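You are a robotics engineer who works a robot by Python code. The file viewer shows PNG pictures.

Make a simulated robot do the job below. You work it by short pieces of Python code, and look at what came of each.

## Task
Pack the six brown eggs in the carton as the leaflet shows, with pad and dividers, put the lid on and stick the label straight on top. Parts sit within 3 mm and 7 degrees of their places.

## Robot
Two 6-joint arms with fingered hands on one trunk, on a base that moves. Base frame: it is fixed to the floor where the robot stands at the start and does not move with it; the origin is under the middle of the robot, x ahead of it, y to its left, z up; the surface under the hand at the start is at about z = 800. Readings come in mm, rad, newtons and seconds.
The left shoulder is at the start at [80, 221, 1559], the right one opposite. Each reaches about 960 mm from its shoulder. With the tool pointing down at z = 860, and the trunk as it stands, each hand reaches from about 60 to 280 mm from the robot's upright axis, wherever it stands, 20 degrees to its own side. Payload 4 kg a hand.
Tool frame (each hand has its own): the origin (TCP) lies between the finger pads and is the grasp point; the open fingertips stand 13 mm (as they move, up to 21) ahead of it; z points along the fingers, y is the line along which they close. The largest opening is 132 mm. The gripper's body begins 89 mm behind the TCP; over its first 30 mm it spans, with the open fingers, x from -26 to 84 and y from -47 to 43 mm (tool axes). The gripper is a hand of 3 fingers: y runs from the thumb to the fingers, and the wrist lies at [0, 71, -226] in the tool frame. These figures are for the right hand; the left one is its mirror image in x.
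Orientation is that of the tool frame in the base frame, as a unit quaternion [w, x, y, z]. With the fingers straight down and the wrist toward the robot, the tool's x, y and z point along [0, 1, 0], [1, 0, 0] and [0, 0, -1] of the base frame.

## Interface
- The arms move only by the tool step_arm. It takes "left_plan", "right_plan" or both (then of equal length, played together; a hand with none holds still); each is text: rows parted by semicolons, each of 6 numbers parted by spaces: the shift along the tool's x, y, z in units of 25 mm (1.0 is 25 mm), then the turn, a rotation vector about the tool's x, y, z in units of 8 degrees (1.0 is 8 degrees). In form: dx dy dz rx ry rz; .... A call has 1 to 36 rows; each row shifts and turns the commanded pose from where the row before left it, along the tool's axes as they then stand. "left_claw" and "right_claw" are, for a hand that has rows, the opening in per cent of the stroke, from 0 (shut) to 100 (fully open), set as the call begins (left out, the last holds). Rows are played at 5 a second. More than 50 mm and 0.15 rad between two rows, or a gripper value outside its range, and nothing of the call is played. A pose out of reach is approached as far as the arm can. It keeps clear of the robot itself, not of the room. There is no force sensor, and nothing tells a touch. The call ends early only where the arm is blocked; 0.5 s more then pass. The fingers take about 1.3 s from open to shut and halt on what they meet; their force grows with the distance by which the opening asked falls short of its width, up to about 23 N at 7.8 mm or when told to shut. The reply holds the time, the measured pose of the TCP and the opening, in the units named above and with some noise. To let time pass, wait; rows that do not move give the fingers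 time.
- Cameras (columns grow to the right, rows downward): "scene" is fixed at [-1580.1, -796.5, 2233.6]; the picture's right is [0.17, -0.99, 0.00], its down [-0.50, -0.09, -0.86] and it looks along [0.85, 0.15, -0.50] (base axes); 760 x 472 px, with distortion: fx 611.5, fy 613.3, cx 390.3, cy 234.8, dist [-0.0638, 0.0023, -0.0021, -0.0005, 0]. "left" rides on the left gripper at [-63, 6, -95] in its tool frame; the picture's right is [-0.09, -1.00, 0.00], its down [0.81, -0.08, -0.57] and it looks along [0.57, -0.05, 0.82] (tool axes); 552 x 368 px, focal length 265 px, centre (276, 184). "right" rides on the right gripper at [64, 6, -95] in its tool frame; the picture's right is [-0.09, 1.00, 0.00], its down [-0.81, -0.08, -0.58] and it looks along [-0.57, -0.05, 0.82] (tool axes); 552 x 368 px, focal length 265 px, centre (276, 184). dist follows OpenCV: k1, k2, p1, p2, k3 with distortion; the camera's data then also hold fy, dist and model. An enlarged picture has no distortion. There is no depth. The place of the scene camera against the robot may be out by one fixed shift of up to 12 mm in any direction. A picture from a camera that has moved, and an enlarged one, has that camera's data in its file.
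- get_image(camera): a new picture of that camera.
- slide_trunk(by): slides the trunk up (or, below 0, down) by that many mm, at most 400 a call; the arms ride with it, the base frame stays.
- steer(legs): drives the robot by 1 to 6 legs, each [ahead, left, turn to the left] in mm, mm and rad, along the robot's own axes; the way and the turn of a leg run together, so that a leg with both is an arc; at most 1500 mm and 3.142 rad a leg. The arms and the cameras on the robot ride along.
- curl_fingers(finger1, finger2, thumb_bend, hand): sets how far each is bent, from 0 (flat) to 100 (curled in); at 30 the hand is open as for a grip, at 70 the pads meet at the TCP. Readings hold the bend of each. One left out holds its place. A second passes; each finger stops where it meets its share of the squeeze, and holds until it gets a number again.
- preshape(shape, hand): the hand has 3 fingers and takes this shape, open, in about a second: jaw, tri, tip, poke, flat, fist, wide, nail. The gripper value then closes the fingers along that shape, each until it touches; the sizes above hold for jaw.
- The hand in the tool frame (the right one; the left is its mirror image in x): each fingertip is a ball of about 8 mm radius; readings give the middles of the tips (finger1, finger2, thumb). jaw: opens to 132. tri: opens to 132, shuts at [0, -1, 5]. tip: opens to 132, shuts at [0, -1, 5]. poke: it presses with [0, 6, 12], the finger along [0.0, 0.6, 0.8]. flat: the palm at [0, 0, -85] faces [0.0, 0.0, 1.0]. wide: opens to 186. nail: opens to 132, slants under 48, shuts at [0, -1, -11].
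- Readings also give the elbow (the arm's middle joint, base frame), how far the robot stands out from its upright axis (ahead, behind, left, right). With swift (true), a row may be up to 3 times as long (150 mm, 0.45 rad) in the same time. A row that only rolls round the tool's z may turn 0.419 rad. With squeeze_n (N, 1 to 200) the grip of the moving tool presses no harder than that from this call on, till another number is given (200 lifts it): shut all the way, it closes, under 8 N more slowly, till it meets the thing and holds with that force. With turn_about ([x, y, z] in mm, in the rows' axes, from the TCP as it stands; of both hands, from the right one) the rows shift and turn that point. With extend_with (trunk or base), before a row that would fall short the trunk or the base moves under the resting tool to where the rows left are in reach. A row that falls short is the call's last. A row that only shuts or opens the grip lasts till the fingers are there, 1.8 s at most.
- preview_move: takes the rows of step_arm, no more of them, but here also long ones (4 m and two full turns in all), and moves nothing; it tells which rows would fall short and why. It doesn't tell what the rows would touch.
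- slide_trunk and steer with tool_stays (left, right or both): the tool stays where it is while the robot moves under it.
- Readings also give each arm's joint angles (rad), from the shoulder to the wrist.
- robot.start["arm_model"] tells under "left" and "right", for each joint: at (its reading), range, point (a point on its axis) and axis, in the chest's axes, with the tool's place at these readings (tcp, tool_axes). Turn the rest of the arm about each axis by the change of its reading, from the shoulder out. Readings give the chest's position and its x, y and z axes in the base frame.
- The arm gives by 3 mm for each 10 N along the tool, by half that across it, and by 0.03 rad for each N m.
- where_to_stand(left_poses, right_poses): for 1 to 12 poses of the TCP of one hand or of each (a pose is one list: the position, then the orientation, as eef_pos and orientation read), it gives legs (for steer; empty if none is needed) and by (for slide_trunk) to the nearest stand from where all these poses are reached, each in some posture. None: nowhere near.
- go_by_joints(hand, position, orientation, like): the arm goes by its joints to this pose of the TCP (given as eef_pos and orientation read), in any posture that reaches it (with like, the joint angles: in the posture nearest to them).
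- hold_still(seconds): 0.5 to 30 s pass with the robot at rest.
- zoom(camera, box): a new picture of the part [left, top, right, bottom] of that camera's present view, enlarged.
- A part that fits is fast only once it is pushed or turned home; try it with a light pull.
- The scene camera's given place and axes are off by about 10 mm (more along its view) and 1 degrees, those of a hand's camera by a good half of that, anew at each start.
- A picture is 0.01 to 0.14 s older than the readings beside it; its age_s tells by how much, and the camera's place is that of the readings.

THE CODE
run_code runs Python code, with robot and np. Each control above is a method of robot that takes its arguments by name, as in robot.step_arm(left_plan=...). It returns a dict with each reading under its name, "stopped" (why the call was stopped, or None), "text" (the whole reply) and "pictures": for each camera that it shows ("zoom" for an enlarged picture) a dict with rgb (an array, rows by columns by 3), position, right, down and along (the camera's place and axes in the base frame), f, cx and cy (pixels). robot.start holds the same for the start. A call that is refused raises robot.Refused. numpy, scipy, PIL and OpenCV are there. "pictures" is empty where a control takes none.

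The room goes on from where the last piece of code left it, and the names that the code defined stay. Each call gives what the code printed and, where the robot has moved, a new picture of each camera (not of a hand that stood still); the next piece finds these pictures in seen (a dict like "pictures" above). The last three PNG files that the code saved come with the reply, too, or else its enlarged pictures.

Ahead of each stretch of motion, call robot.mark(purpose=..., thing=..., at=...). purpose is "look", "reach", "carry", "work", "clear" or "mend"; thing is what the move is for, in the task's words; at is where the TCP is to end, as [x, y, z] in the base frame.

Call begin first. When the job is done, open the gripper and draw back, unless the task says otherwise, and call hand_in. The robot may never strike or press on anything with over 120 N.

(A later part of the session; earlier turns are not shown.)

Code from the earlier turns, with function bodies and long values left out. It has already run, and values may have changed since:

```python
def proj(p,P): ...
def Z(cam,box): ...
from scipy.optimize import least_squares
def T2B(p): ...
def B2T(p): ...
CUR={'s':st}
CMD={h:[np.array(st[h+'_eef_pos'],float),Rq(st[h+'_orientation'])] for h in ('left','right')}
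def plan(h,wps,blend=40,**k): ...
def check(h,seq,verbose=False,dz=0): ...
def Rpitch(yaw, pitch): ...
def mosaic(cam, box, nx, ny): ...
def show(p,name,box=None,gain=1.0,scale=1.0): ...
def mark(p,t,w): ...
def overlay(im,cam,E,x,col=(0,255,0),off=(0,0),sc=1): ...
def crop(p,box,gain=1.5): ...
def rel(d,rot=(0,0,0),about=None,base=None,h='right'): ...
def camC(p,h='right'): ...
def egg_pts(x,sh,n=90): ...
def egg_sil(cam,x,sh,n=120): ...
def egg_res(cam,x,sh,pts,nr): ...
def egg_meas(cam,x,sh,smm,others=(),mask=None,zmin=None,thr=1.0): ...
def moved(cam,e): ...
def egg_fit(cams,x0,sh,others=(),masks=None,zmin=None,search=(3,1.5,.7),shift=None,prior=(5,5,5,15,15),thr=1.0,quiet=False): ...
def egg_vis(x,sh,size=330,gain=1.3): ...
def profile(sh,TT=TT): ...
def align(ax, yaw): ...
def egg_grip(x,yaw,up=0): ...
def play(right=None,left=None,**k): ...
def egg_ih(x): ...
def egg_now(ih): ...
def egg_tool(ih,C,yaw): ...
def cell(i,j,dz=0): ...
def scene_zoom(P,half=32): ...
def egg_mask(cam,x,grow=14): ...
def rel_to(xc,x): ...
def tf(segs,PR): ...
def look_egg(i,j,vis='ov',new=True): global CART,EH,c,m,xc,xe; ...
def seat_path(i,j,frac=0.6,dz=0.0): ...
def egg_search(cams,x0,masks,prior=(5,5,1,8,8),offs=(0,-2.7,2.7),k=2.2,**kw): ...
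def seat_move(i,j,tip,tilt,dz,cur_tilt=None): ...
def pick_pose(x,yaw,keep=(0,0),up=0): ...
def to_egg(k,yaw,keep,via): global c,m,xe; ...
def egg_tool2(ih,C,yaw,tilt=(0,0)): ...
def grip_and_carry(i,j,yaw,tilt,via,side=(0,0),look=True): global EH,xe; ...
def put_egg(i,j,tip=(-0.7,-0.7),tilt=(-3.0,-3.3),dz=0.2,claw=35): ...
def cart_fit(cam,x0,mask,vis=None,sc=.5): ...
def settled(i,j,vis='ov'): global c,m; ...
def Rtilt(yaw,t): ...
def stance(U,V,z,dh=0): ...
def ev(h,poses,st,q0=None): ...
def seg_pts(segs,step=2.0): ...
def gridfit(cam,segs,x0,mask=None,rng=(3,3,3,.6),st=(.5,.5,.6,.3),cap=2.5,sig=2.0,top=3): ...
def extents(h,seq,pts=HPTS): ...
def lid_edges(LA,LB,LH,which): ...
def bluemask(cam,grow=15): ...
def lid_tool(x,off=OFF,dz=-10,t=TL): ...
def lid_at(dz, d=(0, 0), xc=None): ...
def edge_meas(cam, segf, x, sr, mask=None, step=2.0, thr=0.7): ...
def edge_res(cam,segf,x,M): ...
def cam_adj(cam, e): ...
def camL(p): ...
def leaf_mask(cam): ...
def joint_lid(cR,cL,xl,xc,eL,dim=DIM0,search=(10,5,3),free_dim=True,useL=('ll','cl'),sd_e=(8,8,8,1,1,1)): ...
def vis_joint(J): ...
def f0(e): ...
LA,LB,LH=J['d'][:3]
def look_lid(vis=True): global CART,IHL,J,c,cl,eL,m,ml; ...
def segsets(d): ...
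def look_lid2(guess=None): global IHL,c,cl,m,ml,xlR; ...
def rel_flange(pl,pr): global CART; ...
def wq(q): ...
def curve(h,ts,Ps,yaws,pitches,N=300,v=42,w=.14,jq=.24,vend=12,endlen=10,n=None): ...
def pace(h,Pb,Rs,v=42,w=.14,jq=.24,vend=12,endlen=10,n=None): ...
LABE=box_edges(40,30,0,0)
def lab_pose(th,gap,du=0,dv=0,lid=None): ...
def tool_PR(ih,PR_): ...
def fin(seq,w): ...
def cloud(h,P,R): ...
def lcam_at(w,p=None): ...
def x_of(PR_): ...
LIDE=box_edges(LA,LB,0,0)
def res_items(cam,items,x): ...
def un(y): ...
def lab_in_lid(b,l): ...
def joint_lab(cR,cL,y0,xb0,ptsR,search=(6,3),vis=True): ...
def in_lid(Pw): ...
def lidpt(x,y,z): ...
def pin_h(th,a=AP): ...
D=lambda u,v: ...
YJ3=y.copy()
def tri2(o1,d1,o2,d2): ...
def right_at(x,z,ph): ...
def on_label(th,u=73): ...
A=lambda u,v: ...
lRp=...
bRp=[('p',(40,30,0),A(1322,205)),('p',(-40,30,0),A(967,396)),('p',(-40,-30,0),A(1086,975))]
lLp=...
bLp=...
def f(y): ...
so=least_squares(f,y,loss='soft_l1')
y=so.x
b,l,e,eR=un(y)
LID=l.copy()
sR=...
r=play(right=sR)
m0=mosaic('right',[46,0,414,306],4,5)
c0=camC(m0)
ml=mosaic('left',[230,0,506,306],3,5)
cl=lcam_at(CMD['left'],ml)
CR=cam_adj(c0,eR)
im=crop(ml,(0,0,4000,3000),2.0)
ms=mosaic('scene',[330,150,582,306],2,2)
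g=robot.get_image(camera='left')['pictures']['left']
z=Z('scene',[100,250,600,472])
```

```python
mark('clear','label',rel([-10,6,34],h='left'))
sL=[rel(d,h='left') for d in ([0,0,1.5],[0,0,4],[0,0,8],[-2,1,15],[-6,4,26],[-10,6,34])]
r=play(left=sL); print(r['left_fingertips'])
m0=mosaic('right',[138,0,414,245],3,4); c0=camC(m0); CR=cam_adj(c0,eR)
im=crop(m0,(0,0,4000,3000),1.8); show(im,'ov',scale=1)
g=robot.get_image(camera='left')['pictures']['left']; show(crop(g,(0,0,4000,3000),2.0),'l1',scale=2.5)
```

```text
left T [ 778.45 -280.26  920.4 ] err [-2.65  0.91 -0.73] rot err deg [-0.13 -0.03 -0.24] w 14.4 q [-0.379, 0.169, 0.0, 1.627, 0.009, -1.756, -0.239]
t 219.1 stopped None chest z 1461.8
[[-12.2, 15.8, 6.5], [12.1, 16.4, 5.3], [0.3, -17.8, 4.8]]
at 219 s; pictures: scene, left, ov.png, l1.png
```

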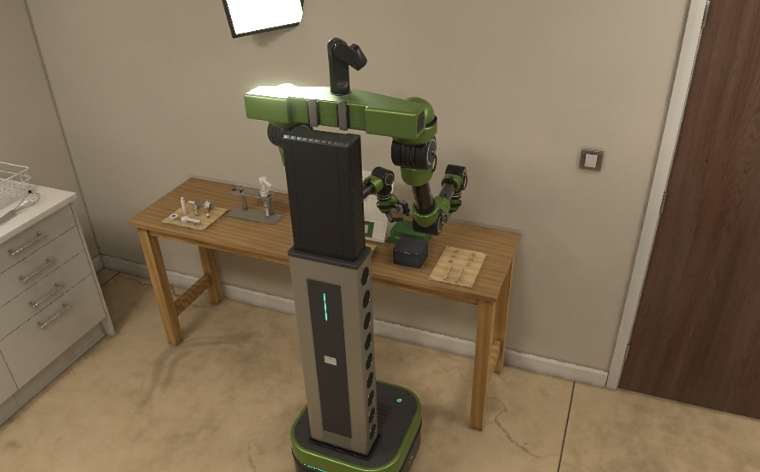

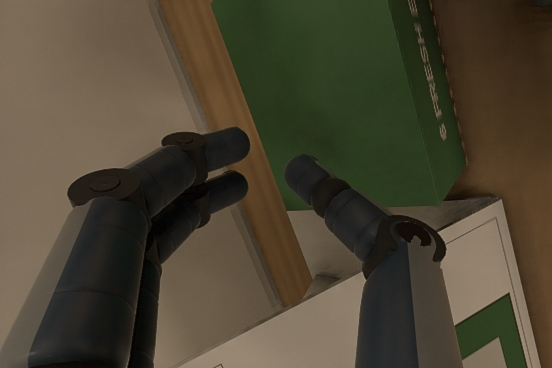

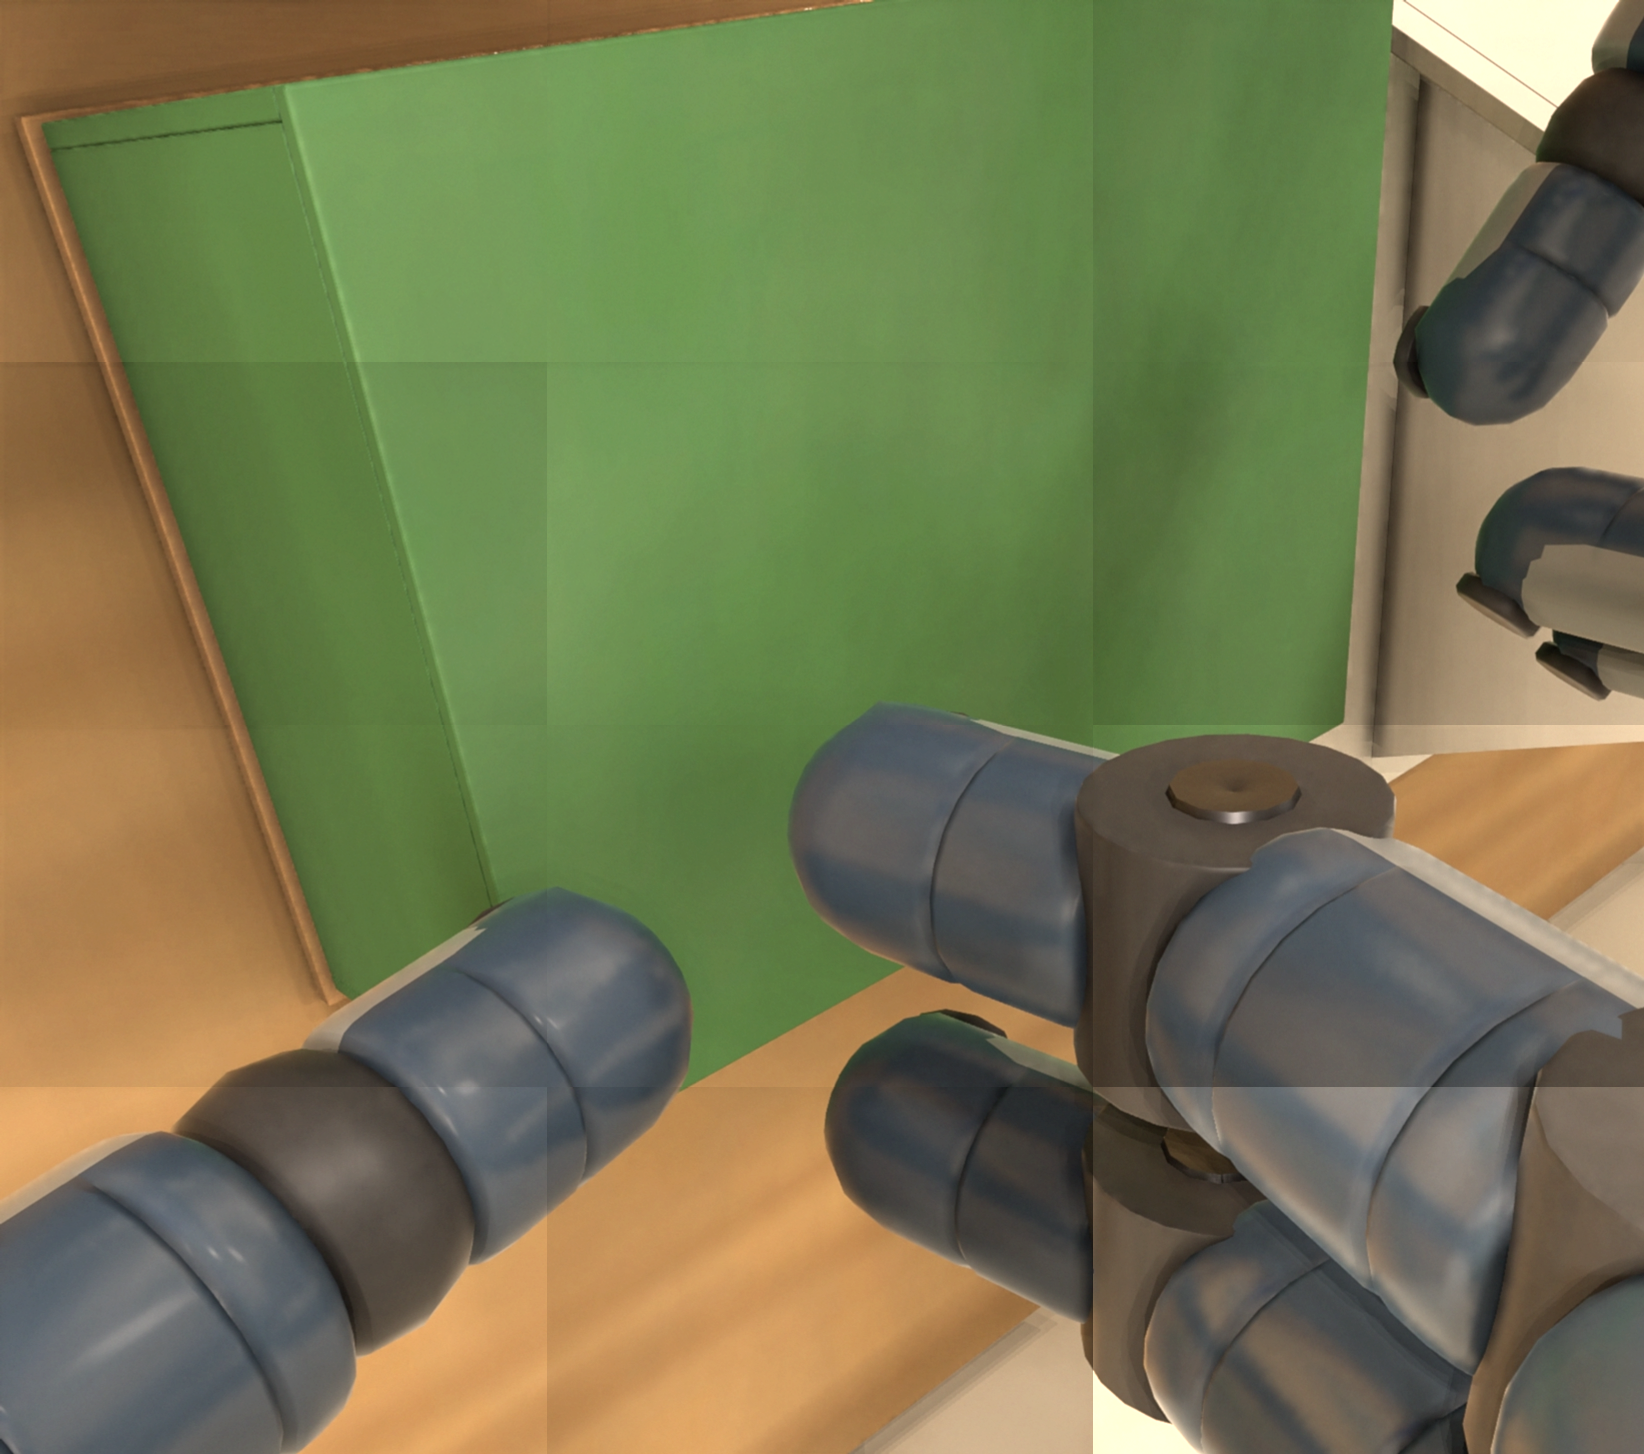

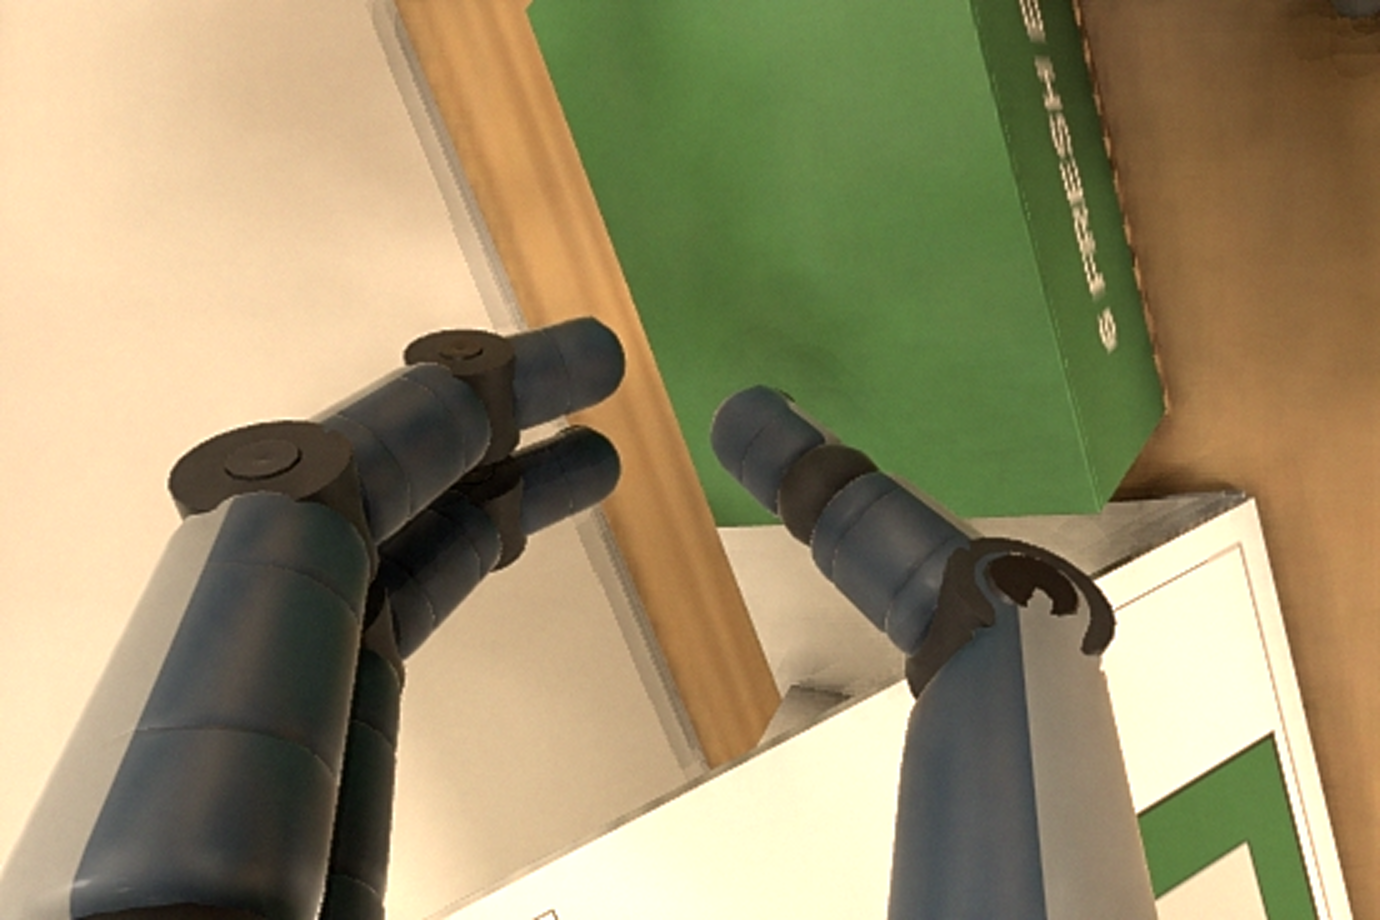

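```python
a=mosaic('right',[322,0,552,245],3,4); show(crop(a,(0,0,4000,3000),1.4),'ov',scale=1)
b_=mosaic('left',[184,123,552,368],4,4); show(crop(b_,(0,0,4000,3000),1.5),'l1',scale=.8)
a=mosaic('right',[0,0,276,368],3,6); show(crop(a,(0,0,4000,3000),1.4),'e1',scale=.6)
```

```text
at 219 s; pictures: ov.png, l1.png, e1.png
```

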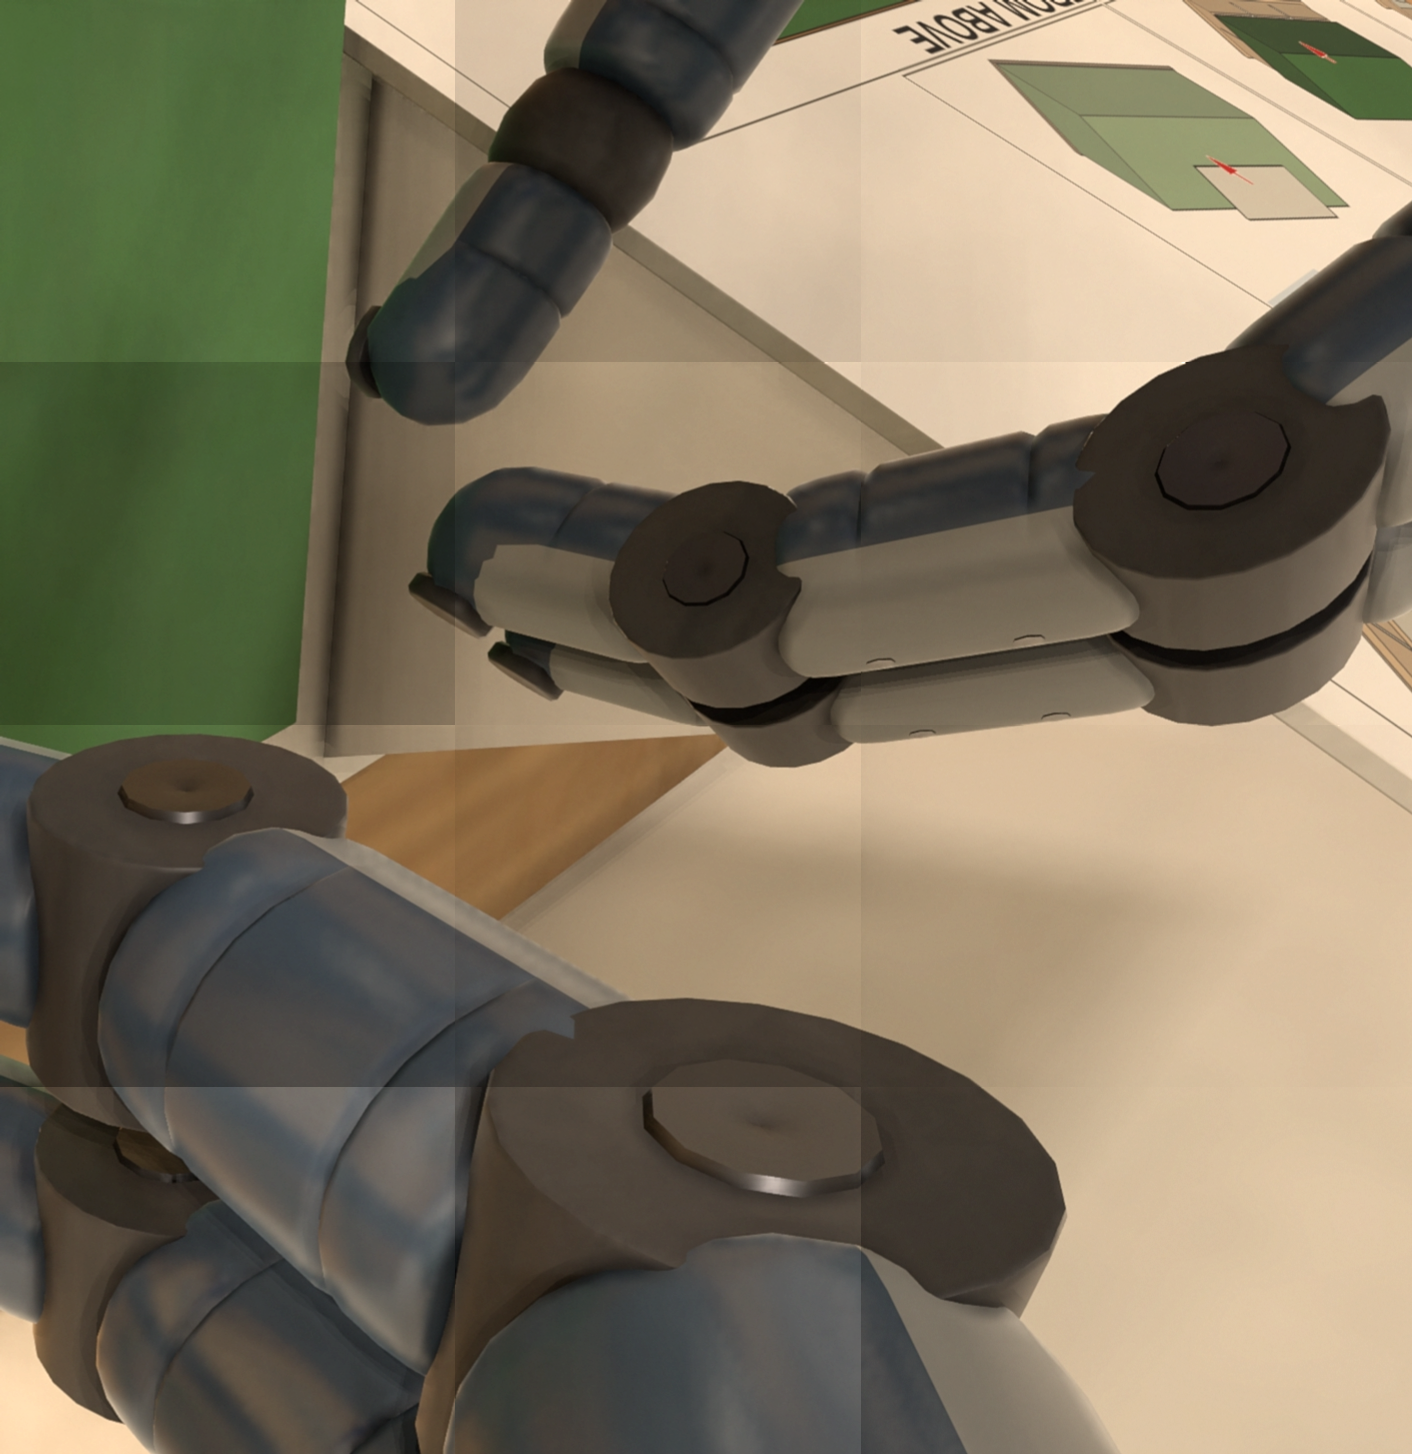

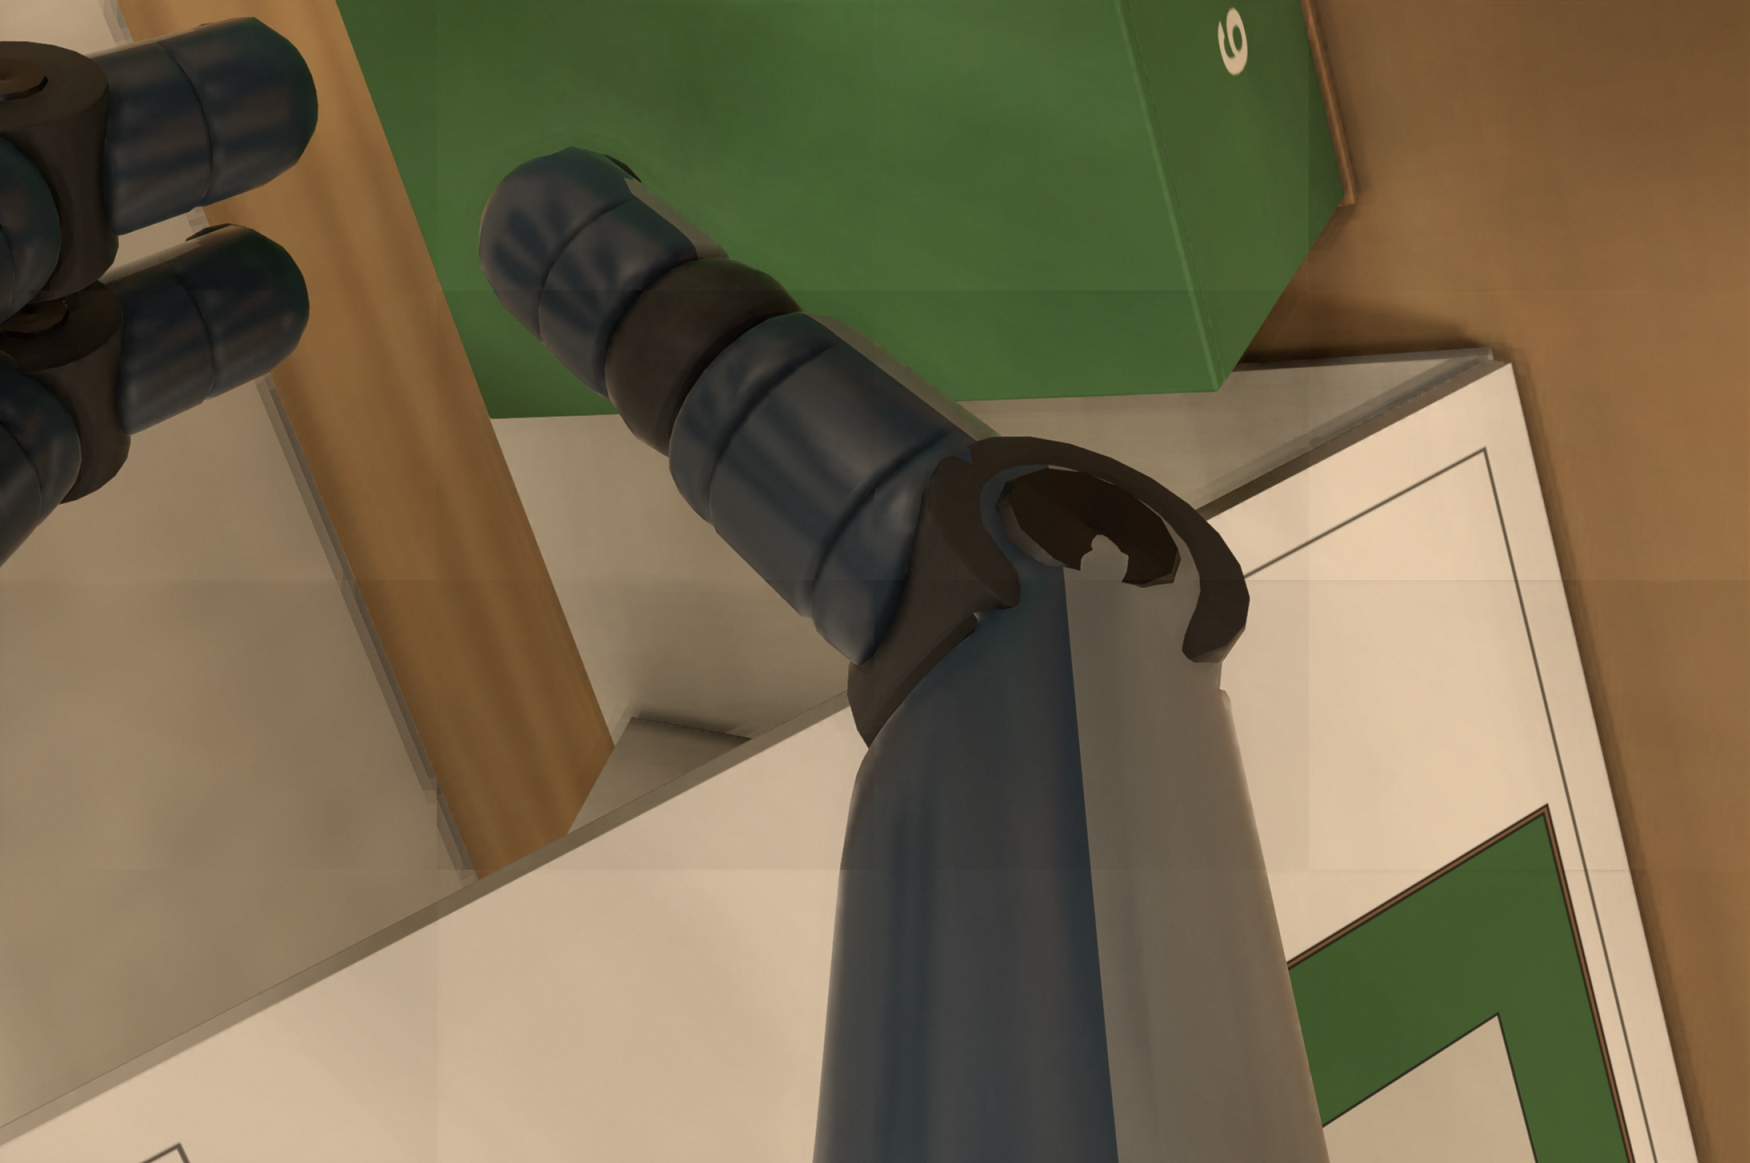

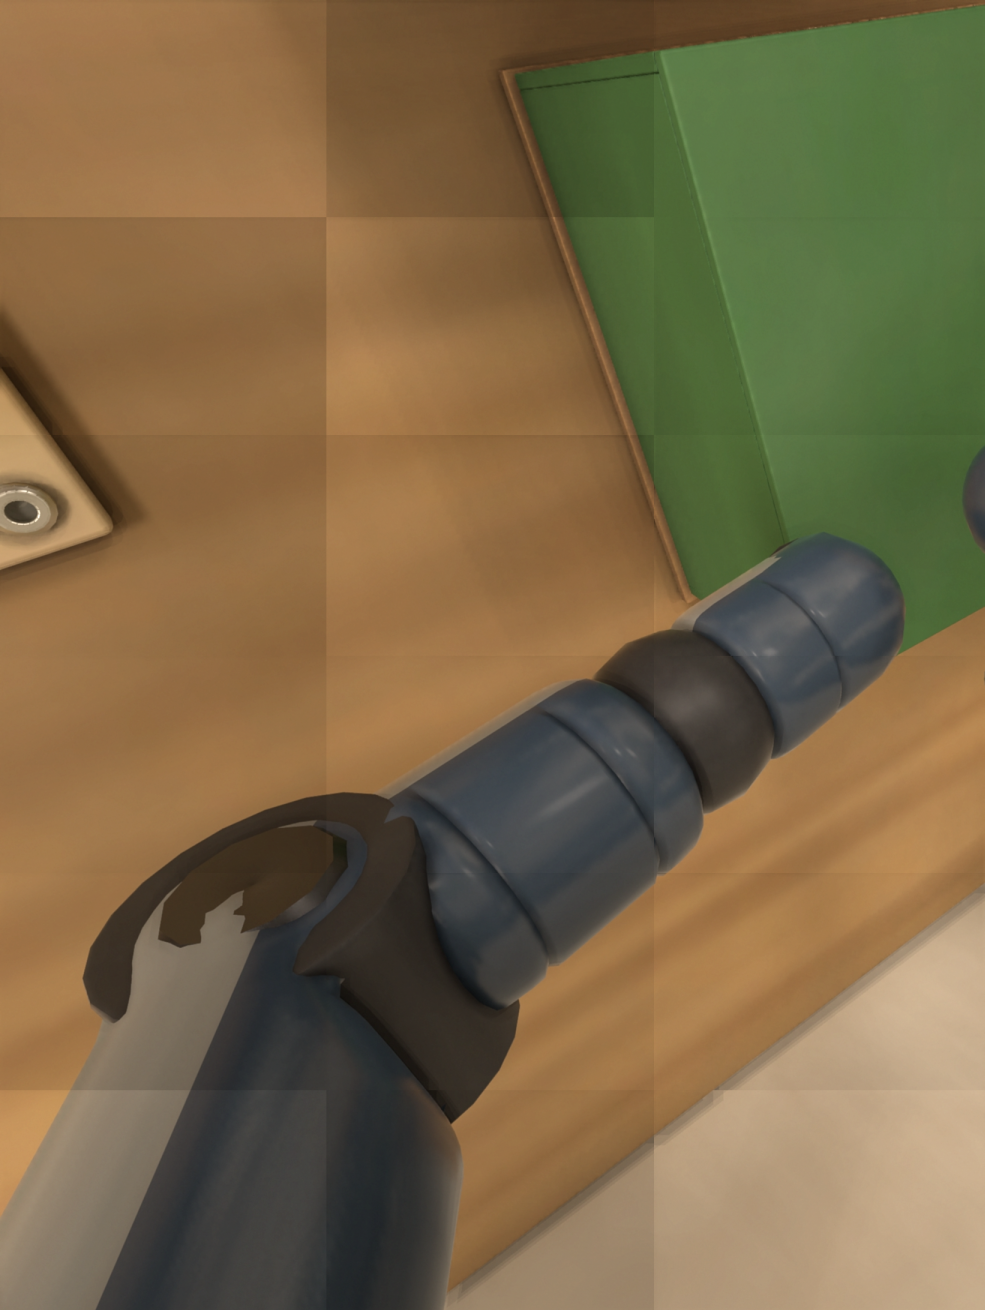

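```python
import inspect
s=robot.get_image(camera='scene')['pictures']['scene']
l=robot.get_image(camera='left')['pictures']['left']
r=robot.get_image(camera='right')['pictures']['right']
from PIL import Image
Image.fromarray(s['rgb']).resize((1520,944),Image.LANCZOS).save('s.png')
ml=mosaic('left',[0,0,552,368],3,3)
mr=mosaic('right',[0,0,552,368],3,3)
print(type(ml), ml.keys() if isinstance(ml,dict) else None)
Image.fromarray(ml['rgb']).save('ml.png'); Image.fromarray(mr['rgb']).save('mr.png')
print(ml['rgb'].shape)
```

```text
<class 'dict'> dict_keys(['position', 'right', 'down', 'along', 'rgb', 'f', 'cx', 'cy'])
(1092, 1638, 3)
at 219 s; pictures: s.png, ml.png, mr.png
```

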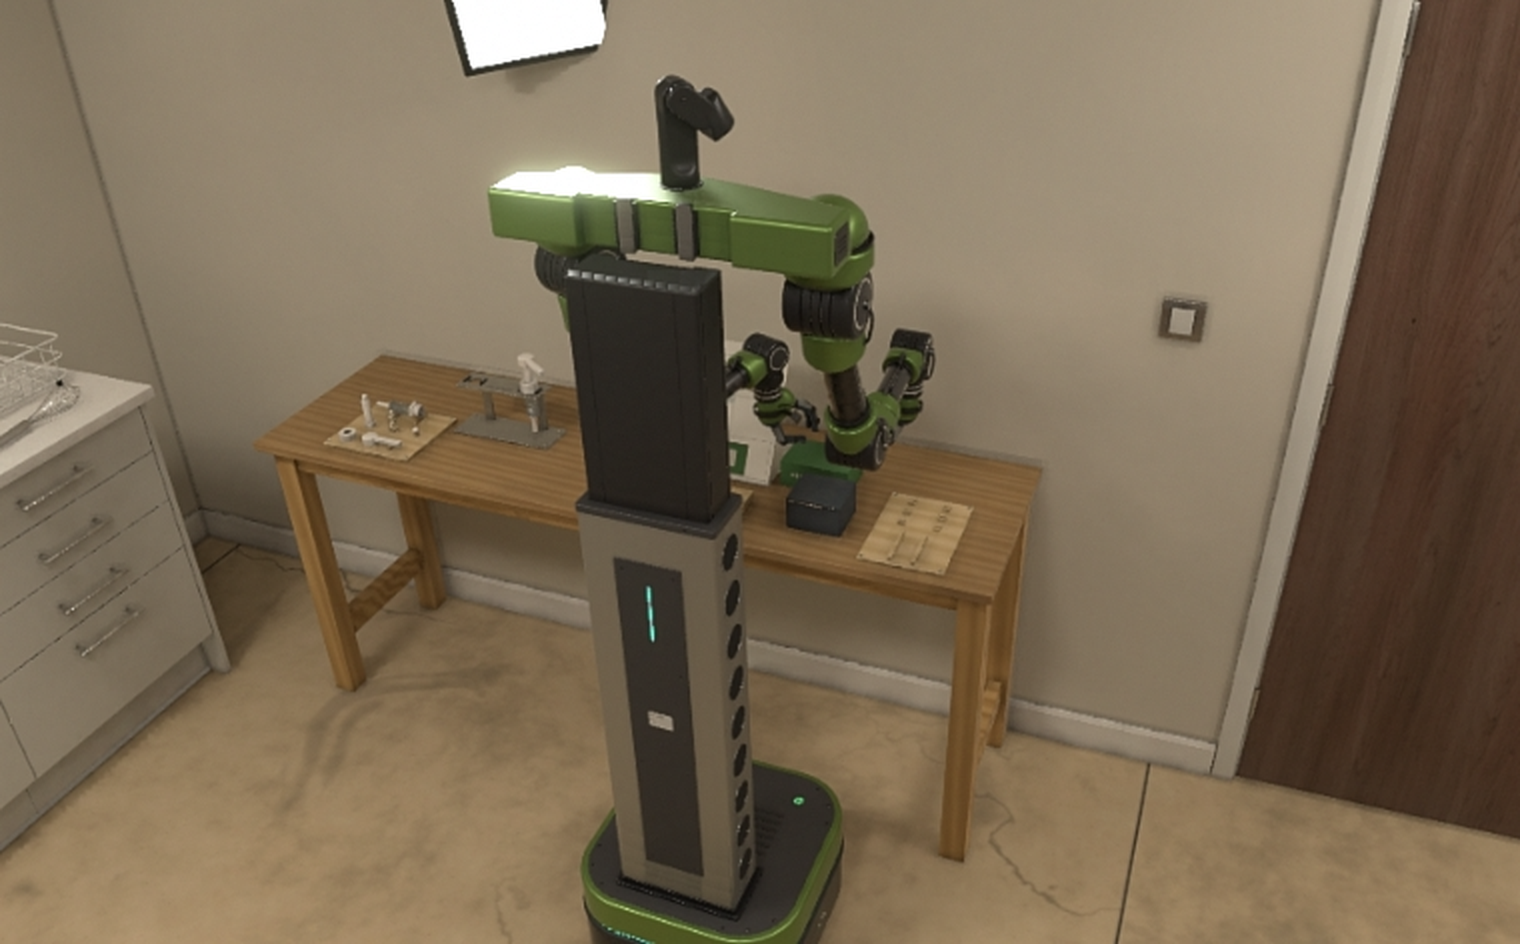

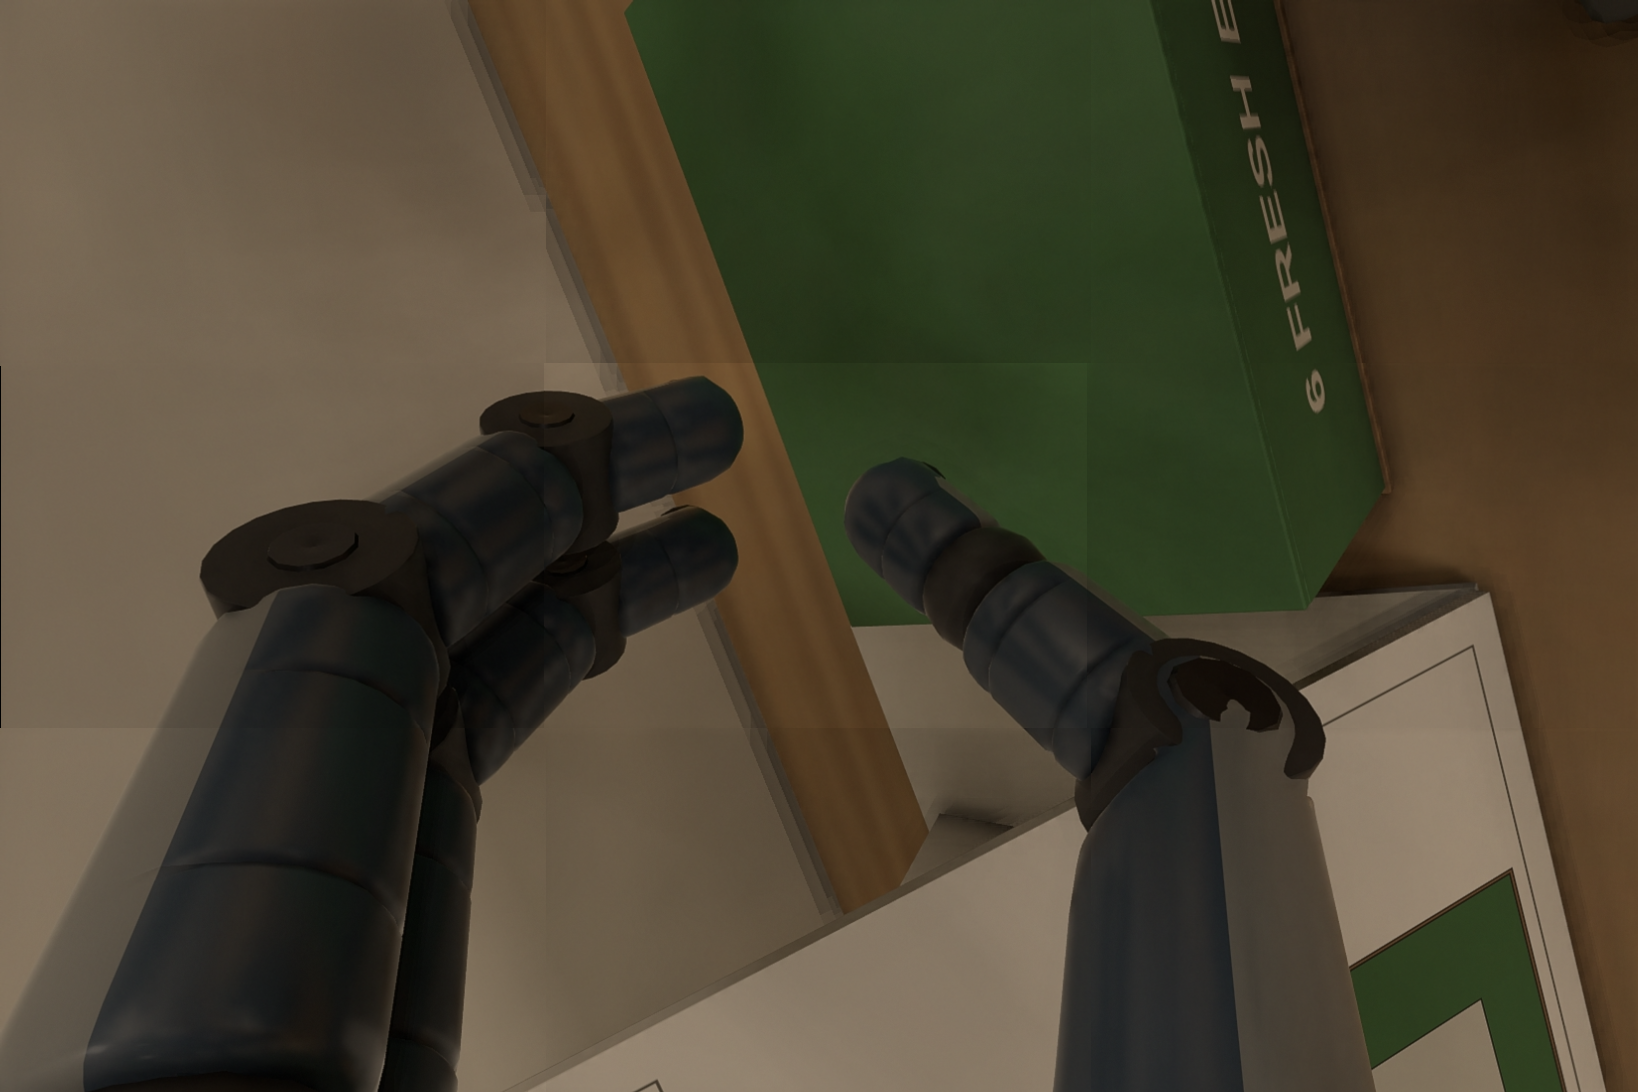

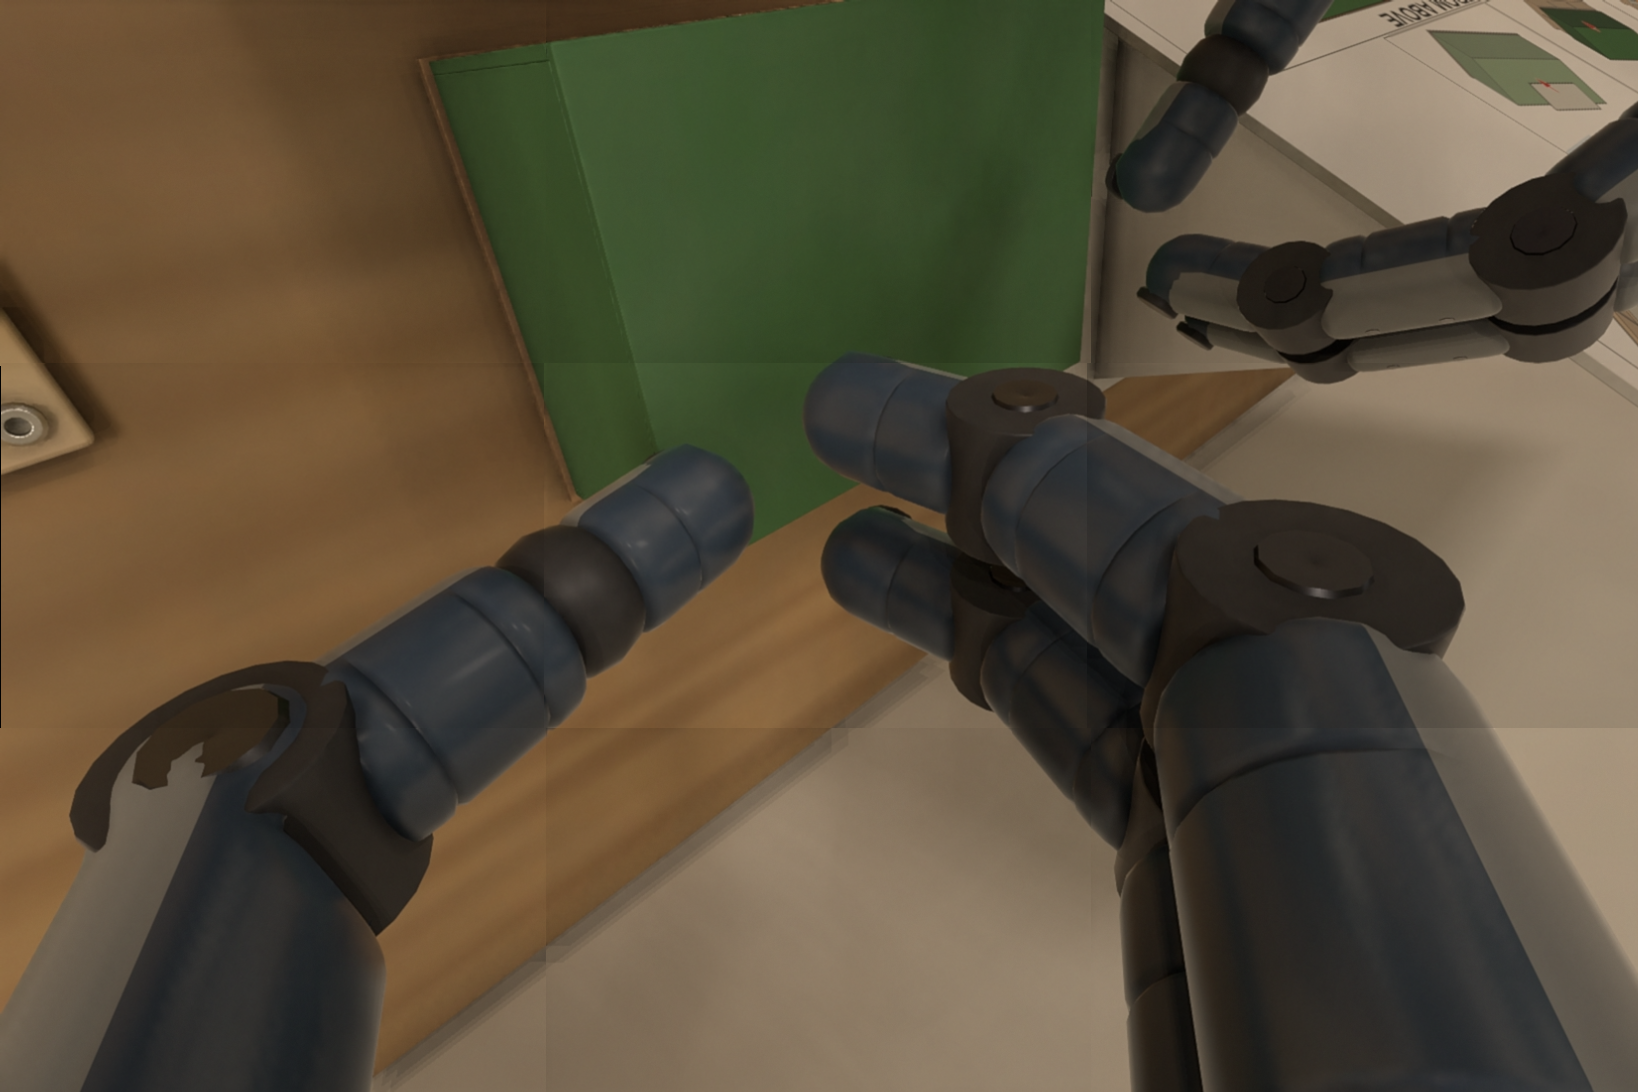

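```python
np.set_printoptions(precision=2,suppress=True,linewidth=160)
print(B2T(CMD['right'][0]), B2T(CMD['left'][0]))
w=lid_tool(LID); print(w, B2T(w[0]))
print(Rtilt(180,5)); print(Rpitch(180,0)); print(Rpitch(180,5)); print(Rpitch(90,41))
print({k:(v if not isinstance(v,(dict,)) else '...') for k,v in CUR['s'].items() if k not in ('pictures','text')})
print(CUR['s']['text'])
```

```text
[ 783.43 -412.08  934.34] [ 781.1  -281.17  921.13]
(array([ 696.84, -501.03,  854.47]), array([[-0.2 , -0.98, -0.02],
       [-0.98,  0.2 , -0.09],
       [ 0.09,  0.  , -1.  ]])) [ 782.13 -353.41  854.47]
[[-0.2  -0.98 -0.02]
 [-0.98  0.2  -0.09]
 [ 0.09  0.   -1.  ]]
[[-0.2  -0.98  0.  ]
 [-0.98  0.2   0.  ]
 [ 0.    0.   -1.  ]]
[[-0.2  -0.98 -0.09]
 [-0.98  0.2   0.02]
 [ 0.    0.09 -1.  ]]
[[-0.98  0.15  0.13]
 [ 0.2   0.74  0.64]
 [ 0.    0.66 -0.75]]
{'stopped': None, 'time_s': 219.1, 'left_eef_pos': [707.7, -428.6, 920.4], 'left_orientation': [0.334, 0.867, 0.345, 0.132], 'left_gripper_width': 14.4, 'left_shape': 'jaw', 'left_bend': [65.0, 65.0, 65.0], 'left_fingertips': [[-12.2, 15.8, 6.5], [12.1, 16.4, 5.3], [0.3, -17.8, 4.8]], 'left_joint angles': [-0.379, 0.169, 0.0, 1.627, 0.009, -1.756, -0.239], 'left_elbow': [349.6, -171.7, 1099.5], 'right_eef_pos': [688.7, -558.8, 933.6], 'right_orientation': [0.021, 0.107, 0.93, 0.35], 'right_gripper_width': 7.8, 'right_shape': 'jaw', 'right_bend': [68.0, 68.0, 67.0], 'right_fingertips': [[12.5, 12.0, 6.1], [-12.3, 12.5, 4.7], [0.0, -12.7, 4.0]], 'right_joint angles': [0.01, 0.337, 0.0, 1.44, 0.017, -1.81, -1.553], 'right_elbow': [336.7, -584.0, 1117.8], "left joints allow a turn about the tool's z of": [2.618, -3.142], 'trunk travel left (down, up)': [-714.0, 126.0], 'robot x, y, heading': [145.6, -319.3, -0.192], 'stands out': [625.0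, 290.0, 313.0, 294.0], 'chest position': [147.3, -319.4, 1461.8], 'chest axes': [[0.9816, -0.1911, -0.0024], [0.1911, 0.9816, 0.0004], [0.0023, -0.0008, 1.0]]}
time_s: 219.1
left_eef_pos: [707.7, -428.6, 920.4]
left_orientation: [0.334, 0.867, 0.345, 0.132]
left_gripper_width: 14.4
left_shape: jaw
left_bend: [65.0, 65.0, 65.0]
left_fingertips: [[-12.2, 15.8, 6.5], [12.1, 16.4, 5.3], [0.3, -17.8, 4.8]]
left_joint angles: [-0.379, 0.169, 0.0, 1.627, 0.009, -1.756, -0.239]
left_elbow: [349.6, -171.7, 1099.5]
right_eef_pos: [688.7, -558.8, 933.6]
right_orientation: [0.021, 0.107, 0.93, 0.35]
right_gripper_width: 7.8
right_shape: jaw
right_bend: [68.0, 68.0, 67.0]
right_fingertips: [[12.5, 12.0, 6.1], [-12.3, 12.5, 4.7], [0.0, -12.7, 4.0]]
right_joint angles: [0.01, 0.337, 0.0, 1.44, 0.017, -1.81, -1.553]
right_elbow: [336.7, -584.0, 1117.8]
left joints allow a turn about the tool's z of: [2.618, -3.142]
trunk travel left (down, up): [-714.0, 126.0]
robot x, y, heading: [145.6, -319.3, -0.192]
stands out: [625.0, 290.0, 313.0, 294.0]
chest position: [147.3, -319.4, 1461.8]
chest axes: [[0.9816, -0.1911, -0.0024], [0.1911, 0.9816, 0.0004], [0.0023, -0.0008, 1.0]]
at 219 s; pictures: none, as the robot has not moved
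```

```python
LIDn=LID.copy(); LIDn[0]=783.5; LIDn[1]=-317.2
wg=lid_tool(LIDn); wh=(wg[0]+[0,0,40],wg[1])
sr=curve('right',[0,.5,1],[B2T(CMD['right'][0]),(783.5,-385,935),B2T(wh[0])],[90,135,179.7],[41,21,0])
sr=fin(sr,wh); check('right',sr); extents('right',sr)
wl=(T2B((640,-165,985)),Rpitch(-50,55))
sl=plan('left',[(T2B((745,-262,945)),Rpitch(-40,46)),wl],n=len(sr)); check('left',sl); extents('left',sl)
cam=None
```

```text
right 15 rows; min margin 0.21 max step 0.10 end q [-0.37  0.22  0.    1.51 -0.34 -1.11 -2.74]
left 15 rows; min margin 0.24 max step 0.06 end q [ 0.02 -0.28  0.    2.2   0.21 -1.75 -0.84]
at 219 s; pictures: none, as the robot has not moved
```

```python
for P,R in [((640,-165,985),Rpitch(-50,55)),((660,-200,965),Rpitch(-50,50)),((619,-128,1010),Rpitch(-50,60)),((680,-215,945),Rpitch(-45,55))]:
    c=lcam_at((T2B(P),R))
    print(P,'cam at',B2T(c['position']).round(),[np.round(proj(c,T2B(q))) for q in [(785,-317,857),(732,-240,829),(732,-395,829),(838,-395,829),(838,-240,829),(785,-317,930)]])
print(extents('right',sr).round()[::2]); print(extents('left',sl).round()[::2])
```

```text
(640, -165, 985) cam at [ 541. -148. 1044.] [array([261.,  74.]), array([330., 103.]), array([275., -16.]), array([244.,  51.]), array([284., 145.]), array([204.,  78.])]
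(660, -200, 965) cam at [ 565. -187. 1030.] [array([249.,  90.]), array([328., 123.]), array([260., -11.]), array([226.,  61.]), array([276., 164.]), array([185.,  99.])]
(619, -128, 1010) cam at [ 517. -107. 1062.] [array([280.,  62.]), array([339.,  87.]), array([296., -20.]), array([266.,  42.]), array([298., 128.]), array([229.,  62.])]
(680, -215, 945) cam at [ 580. -206. 1004.] [array([262.,  81.]), array([348., 129.]), array([285., -38.]), array([242.,  44.]), array([285., 164.]), array([188.,  87.])]
[[ 783. -411.  934.  697. -535.  876.  818. -343. 1074.  794. -500. 1154.]
 [ 783. -404.  935.  703. -523.  883.  840. -328. 1078.  804. -468. 1162.]
 [ 783. -396.  935.  709. -506.  891.  858. -316. 1081.  805. -431. 1168.]
 [ 783. -388.  935.  711. -495.  899.  868. -310. 1082.  798. -394. 1171.]
 [ 783. -379.  932.  702. -480.  905.  869. -309. 1080.  781. -364. 1169.]
 [ 783. -369.  922.  697. -462.  902.  870. -312. 1067.  756. -343. 1155.]
 [ 783. -359.  905.  698. -447.  894.  870. -315. 1048.  728. -334. 1134.]
 [ 783. -353.  894.  701. -436.  887.  867. -313. 1034.  712. -333. 1120.]]
[[ 777. -279.  924.  643. -339.  864.  845. -182. 1060.  695. -220. 1139.]
 [ 757. -268.  937.  621. -328.  874.  823. -165. 1070.  672. -200. 1147.]
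 [ 735. -252.  948.  597. -312.  883.  799. -144. 1079.  648. -175. 1154.]
 [ 714. -233.  957.  575. -293.  890.  776. -121. 1086.  625. -149. 1159.]
 [ 694. -214.  965.  553. -274.  897.  753.  -98. 1091.  603. -123. 1163.]
 [ 673. -195.  972.  532. -254.  903.  731.  -76. 1097.  581.  -97. 1167.]
 [ 652. -176.  980.  511. -234.  909.  708.  -53. 1102.  560.  -70. 1171.]
 [ 640. -165.  985.  499. -222.  913.  694.  -40. 1105.  547.  -54. 1173.]]
at 219 s; pictures: none, as the robot has not moved
```

```python
wl=(T2B((660,-200,965)),Rpitch(-50,50))
sl=plan('left',[(T2B((745,-262,942)),Rpitch(-40,45)),wl],n=len(sr)); check('left',sl)
mark('mend','lid',wg)
r=play(right=sr,left=sl,right_claw=92,squeeze_n=16)
```

```text
left 15 rows; min margin 0.22 max step 0.05 end q [-0.14 -0.19  0.    2.1   0.12 -1.78 -0.7 ]
right T [ 784.84 -350.38  893.1 ] err [ 1.54  2.82 -1.37] rot err deg [-0.53 -0.07  0.09] w 121.2 q [-0.38, 0.213, 0.0, 1.518, -0.356, -1.117, -2.728]
left T [ 658.5  -198.87  964.  ] err [-1.5   1.13 -1.  ] rot err deg [-0.14  0.16 -0.2 ] w 14.4 q [-0.138, -0.209, 0.0, 2.121, 0.122, -1.782, -0.71]
t 223.3 stopped None chest z 1461.2
at 223 s; pictures: scene, right, left
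```

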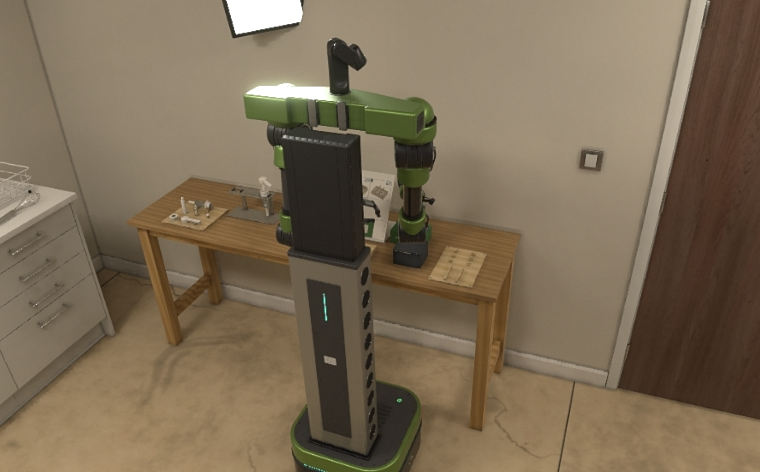

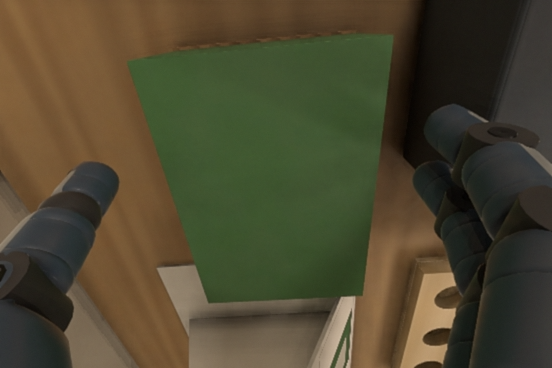

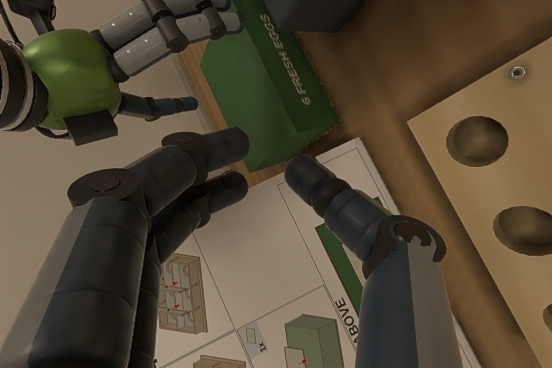

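```python
mr=mosaic('right',[0,0,552,368],3,3); ml=mosaic('left',[0,0,552,368],3,3)
def gsave(m,name,g=1.5):
    Image.fromarray(np.clip(m['rgb']*g,0,255).astype(np.uint8)).save(name)
gsave(mr,'mr.png'); gsave(ml,'ml.png')
z=Z('scene',[300,150,530,300]); gsave(z,'s.png',1.2)
```

```text
at 223 s; pictures: mr.png, ml.png, s.png
```

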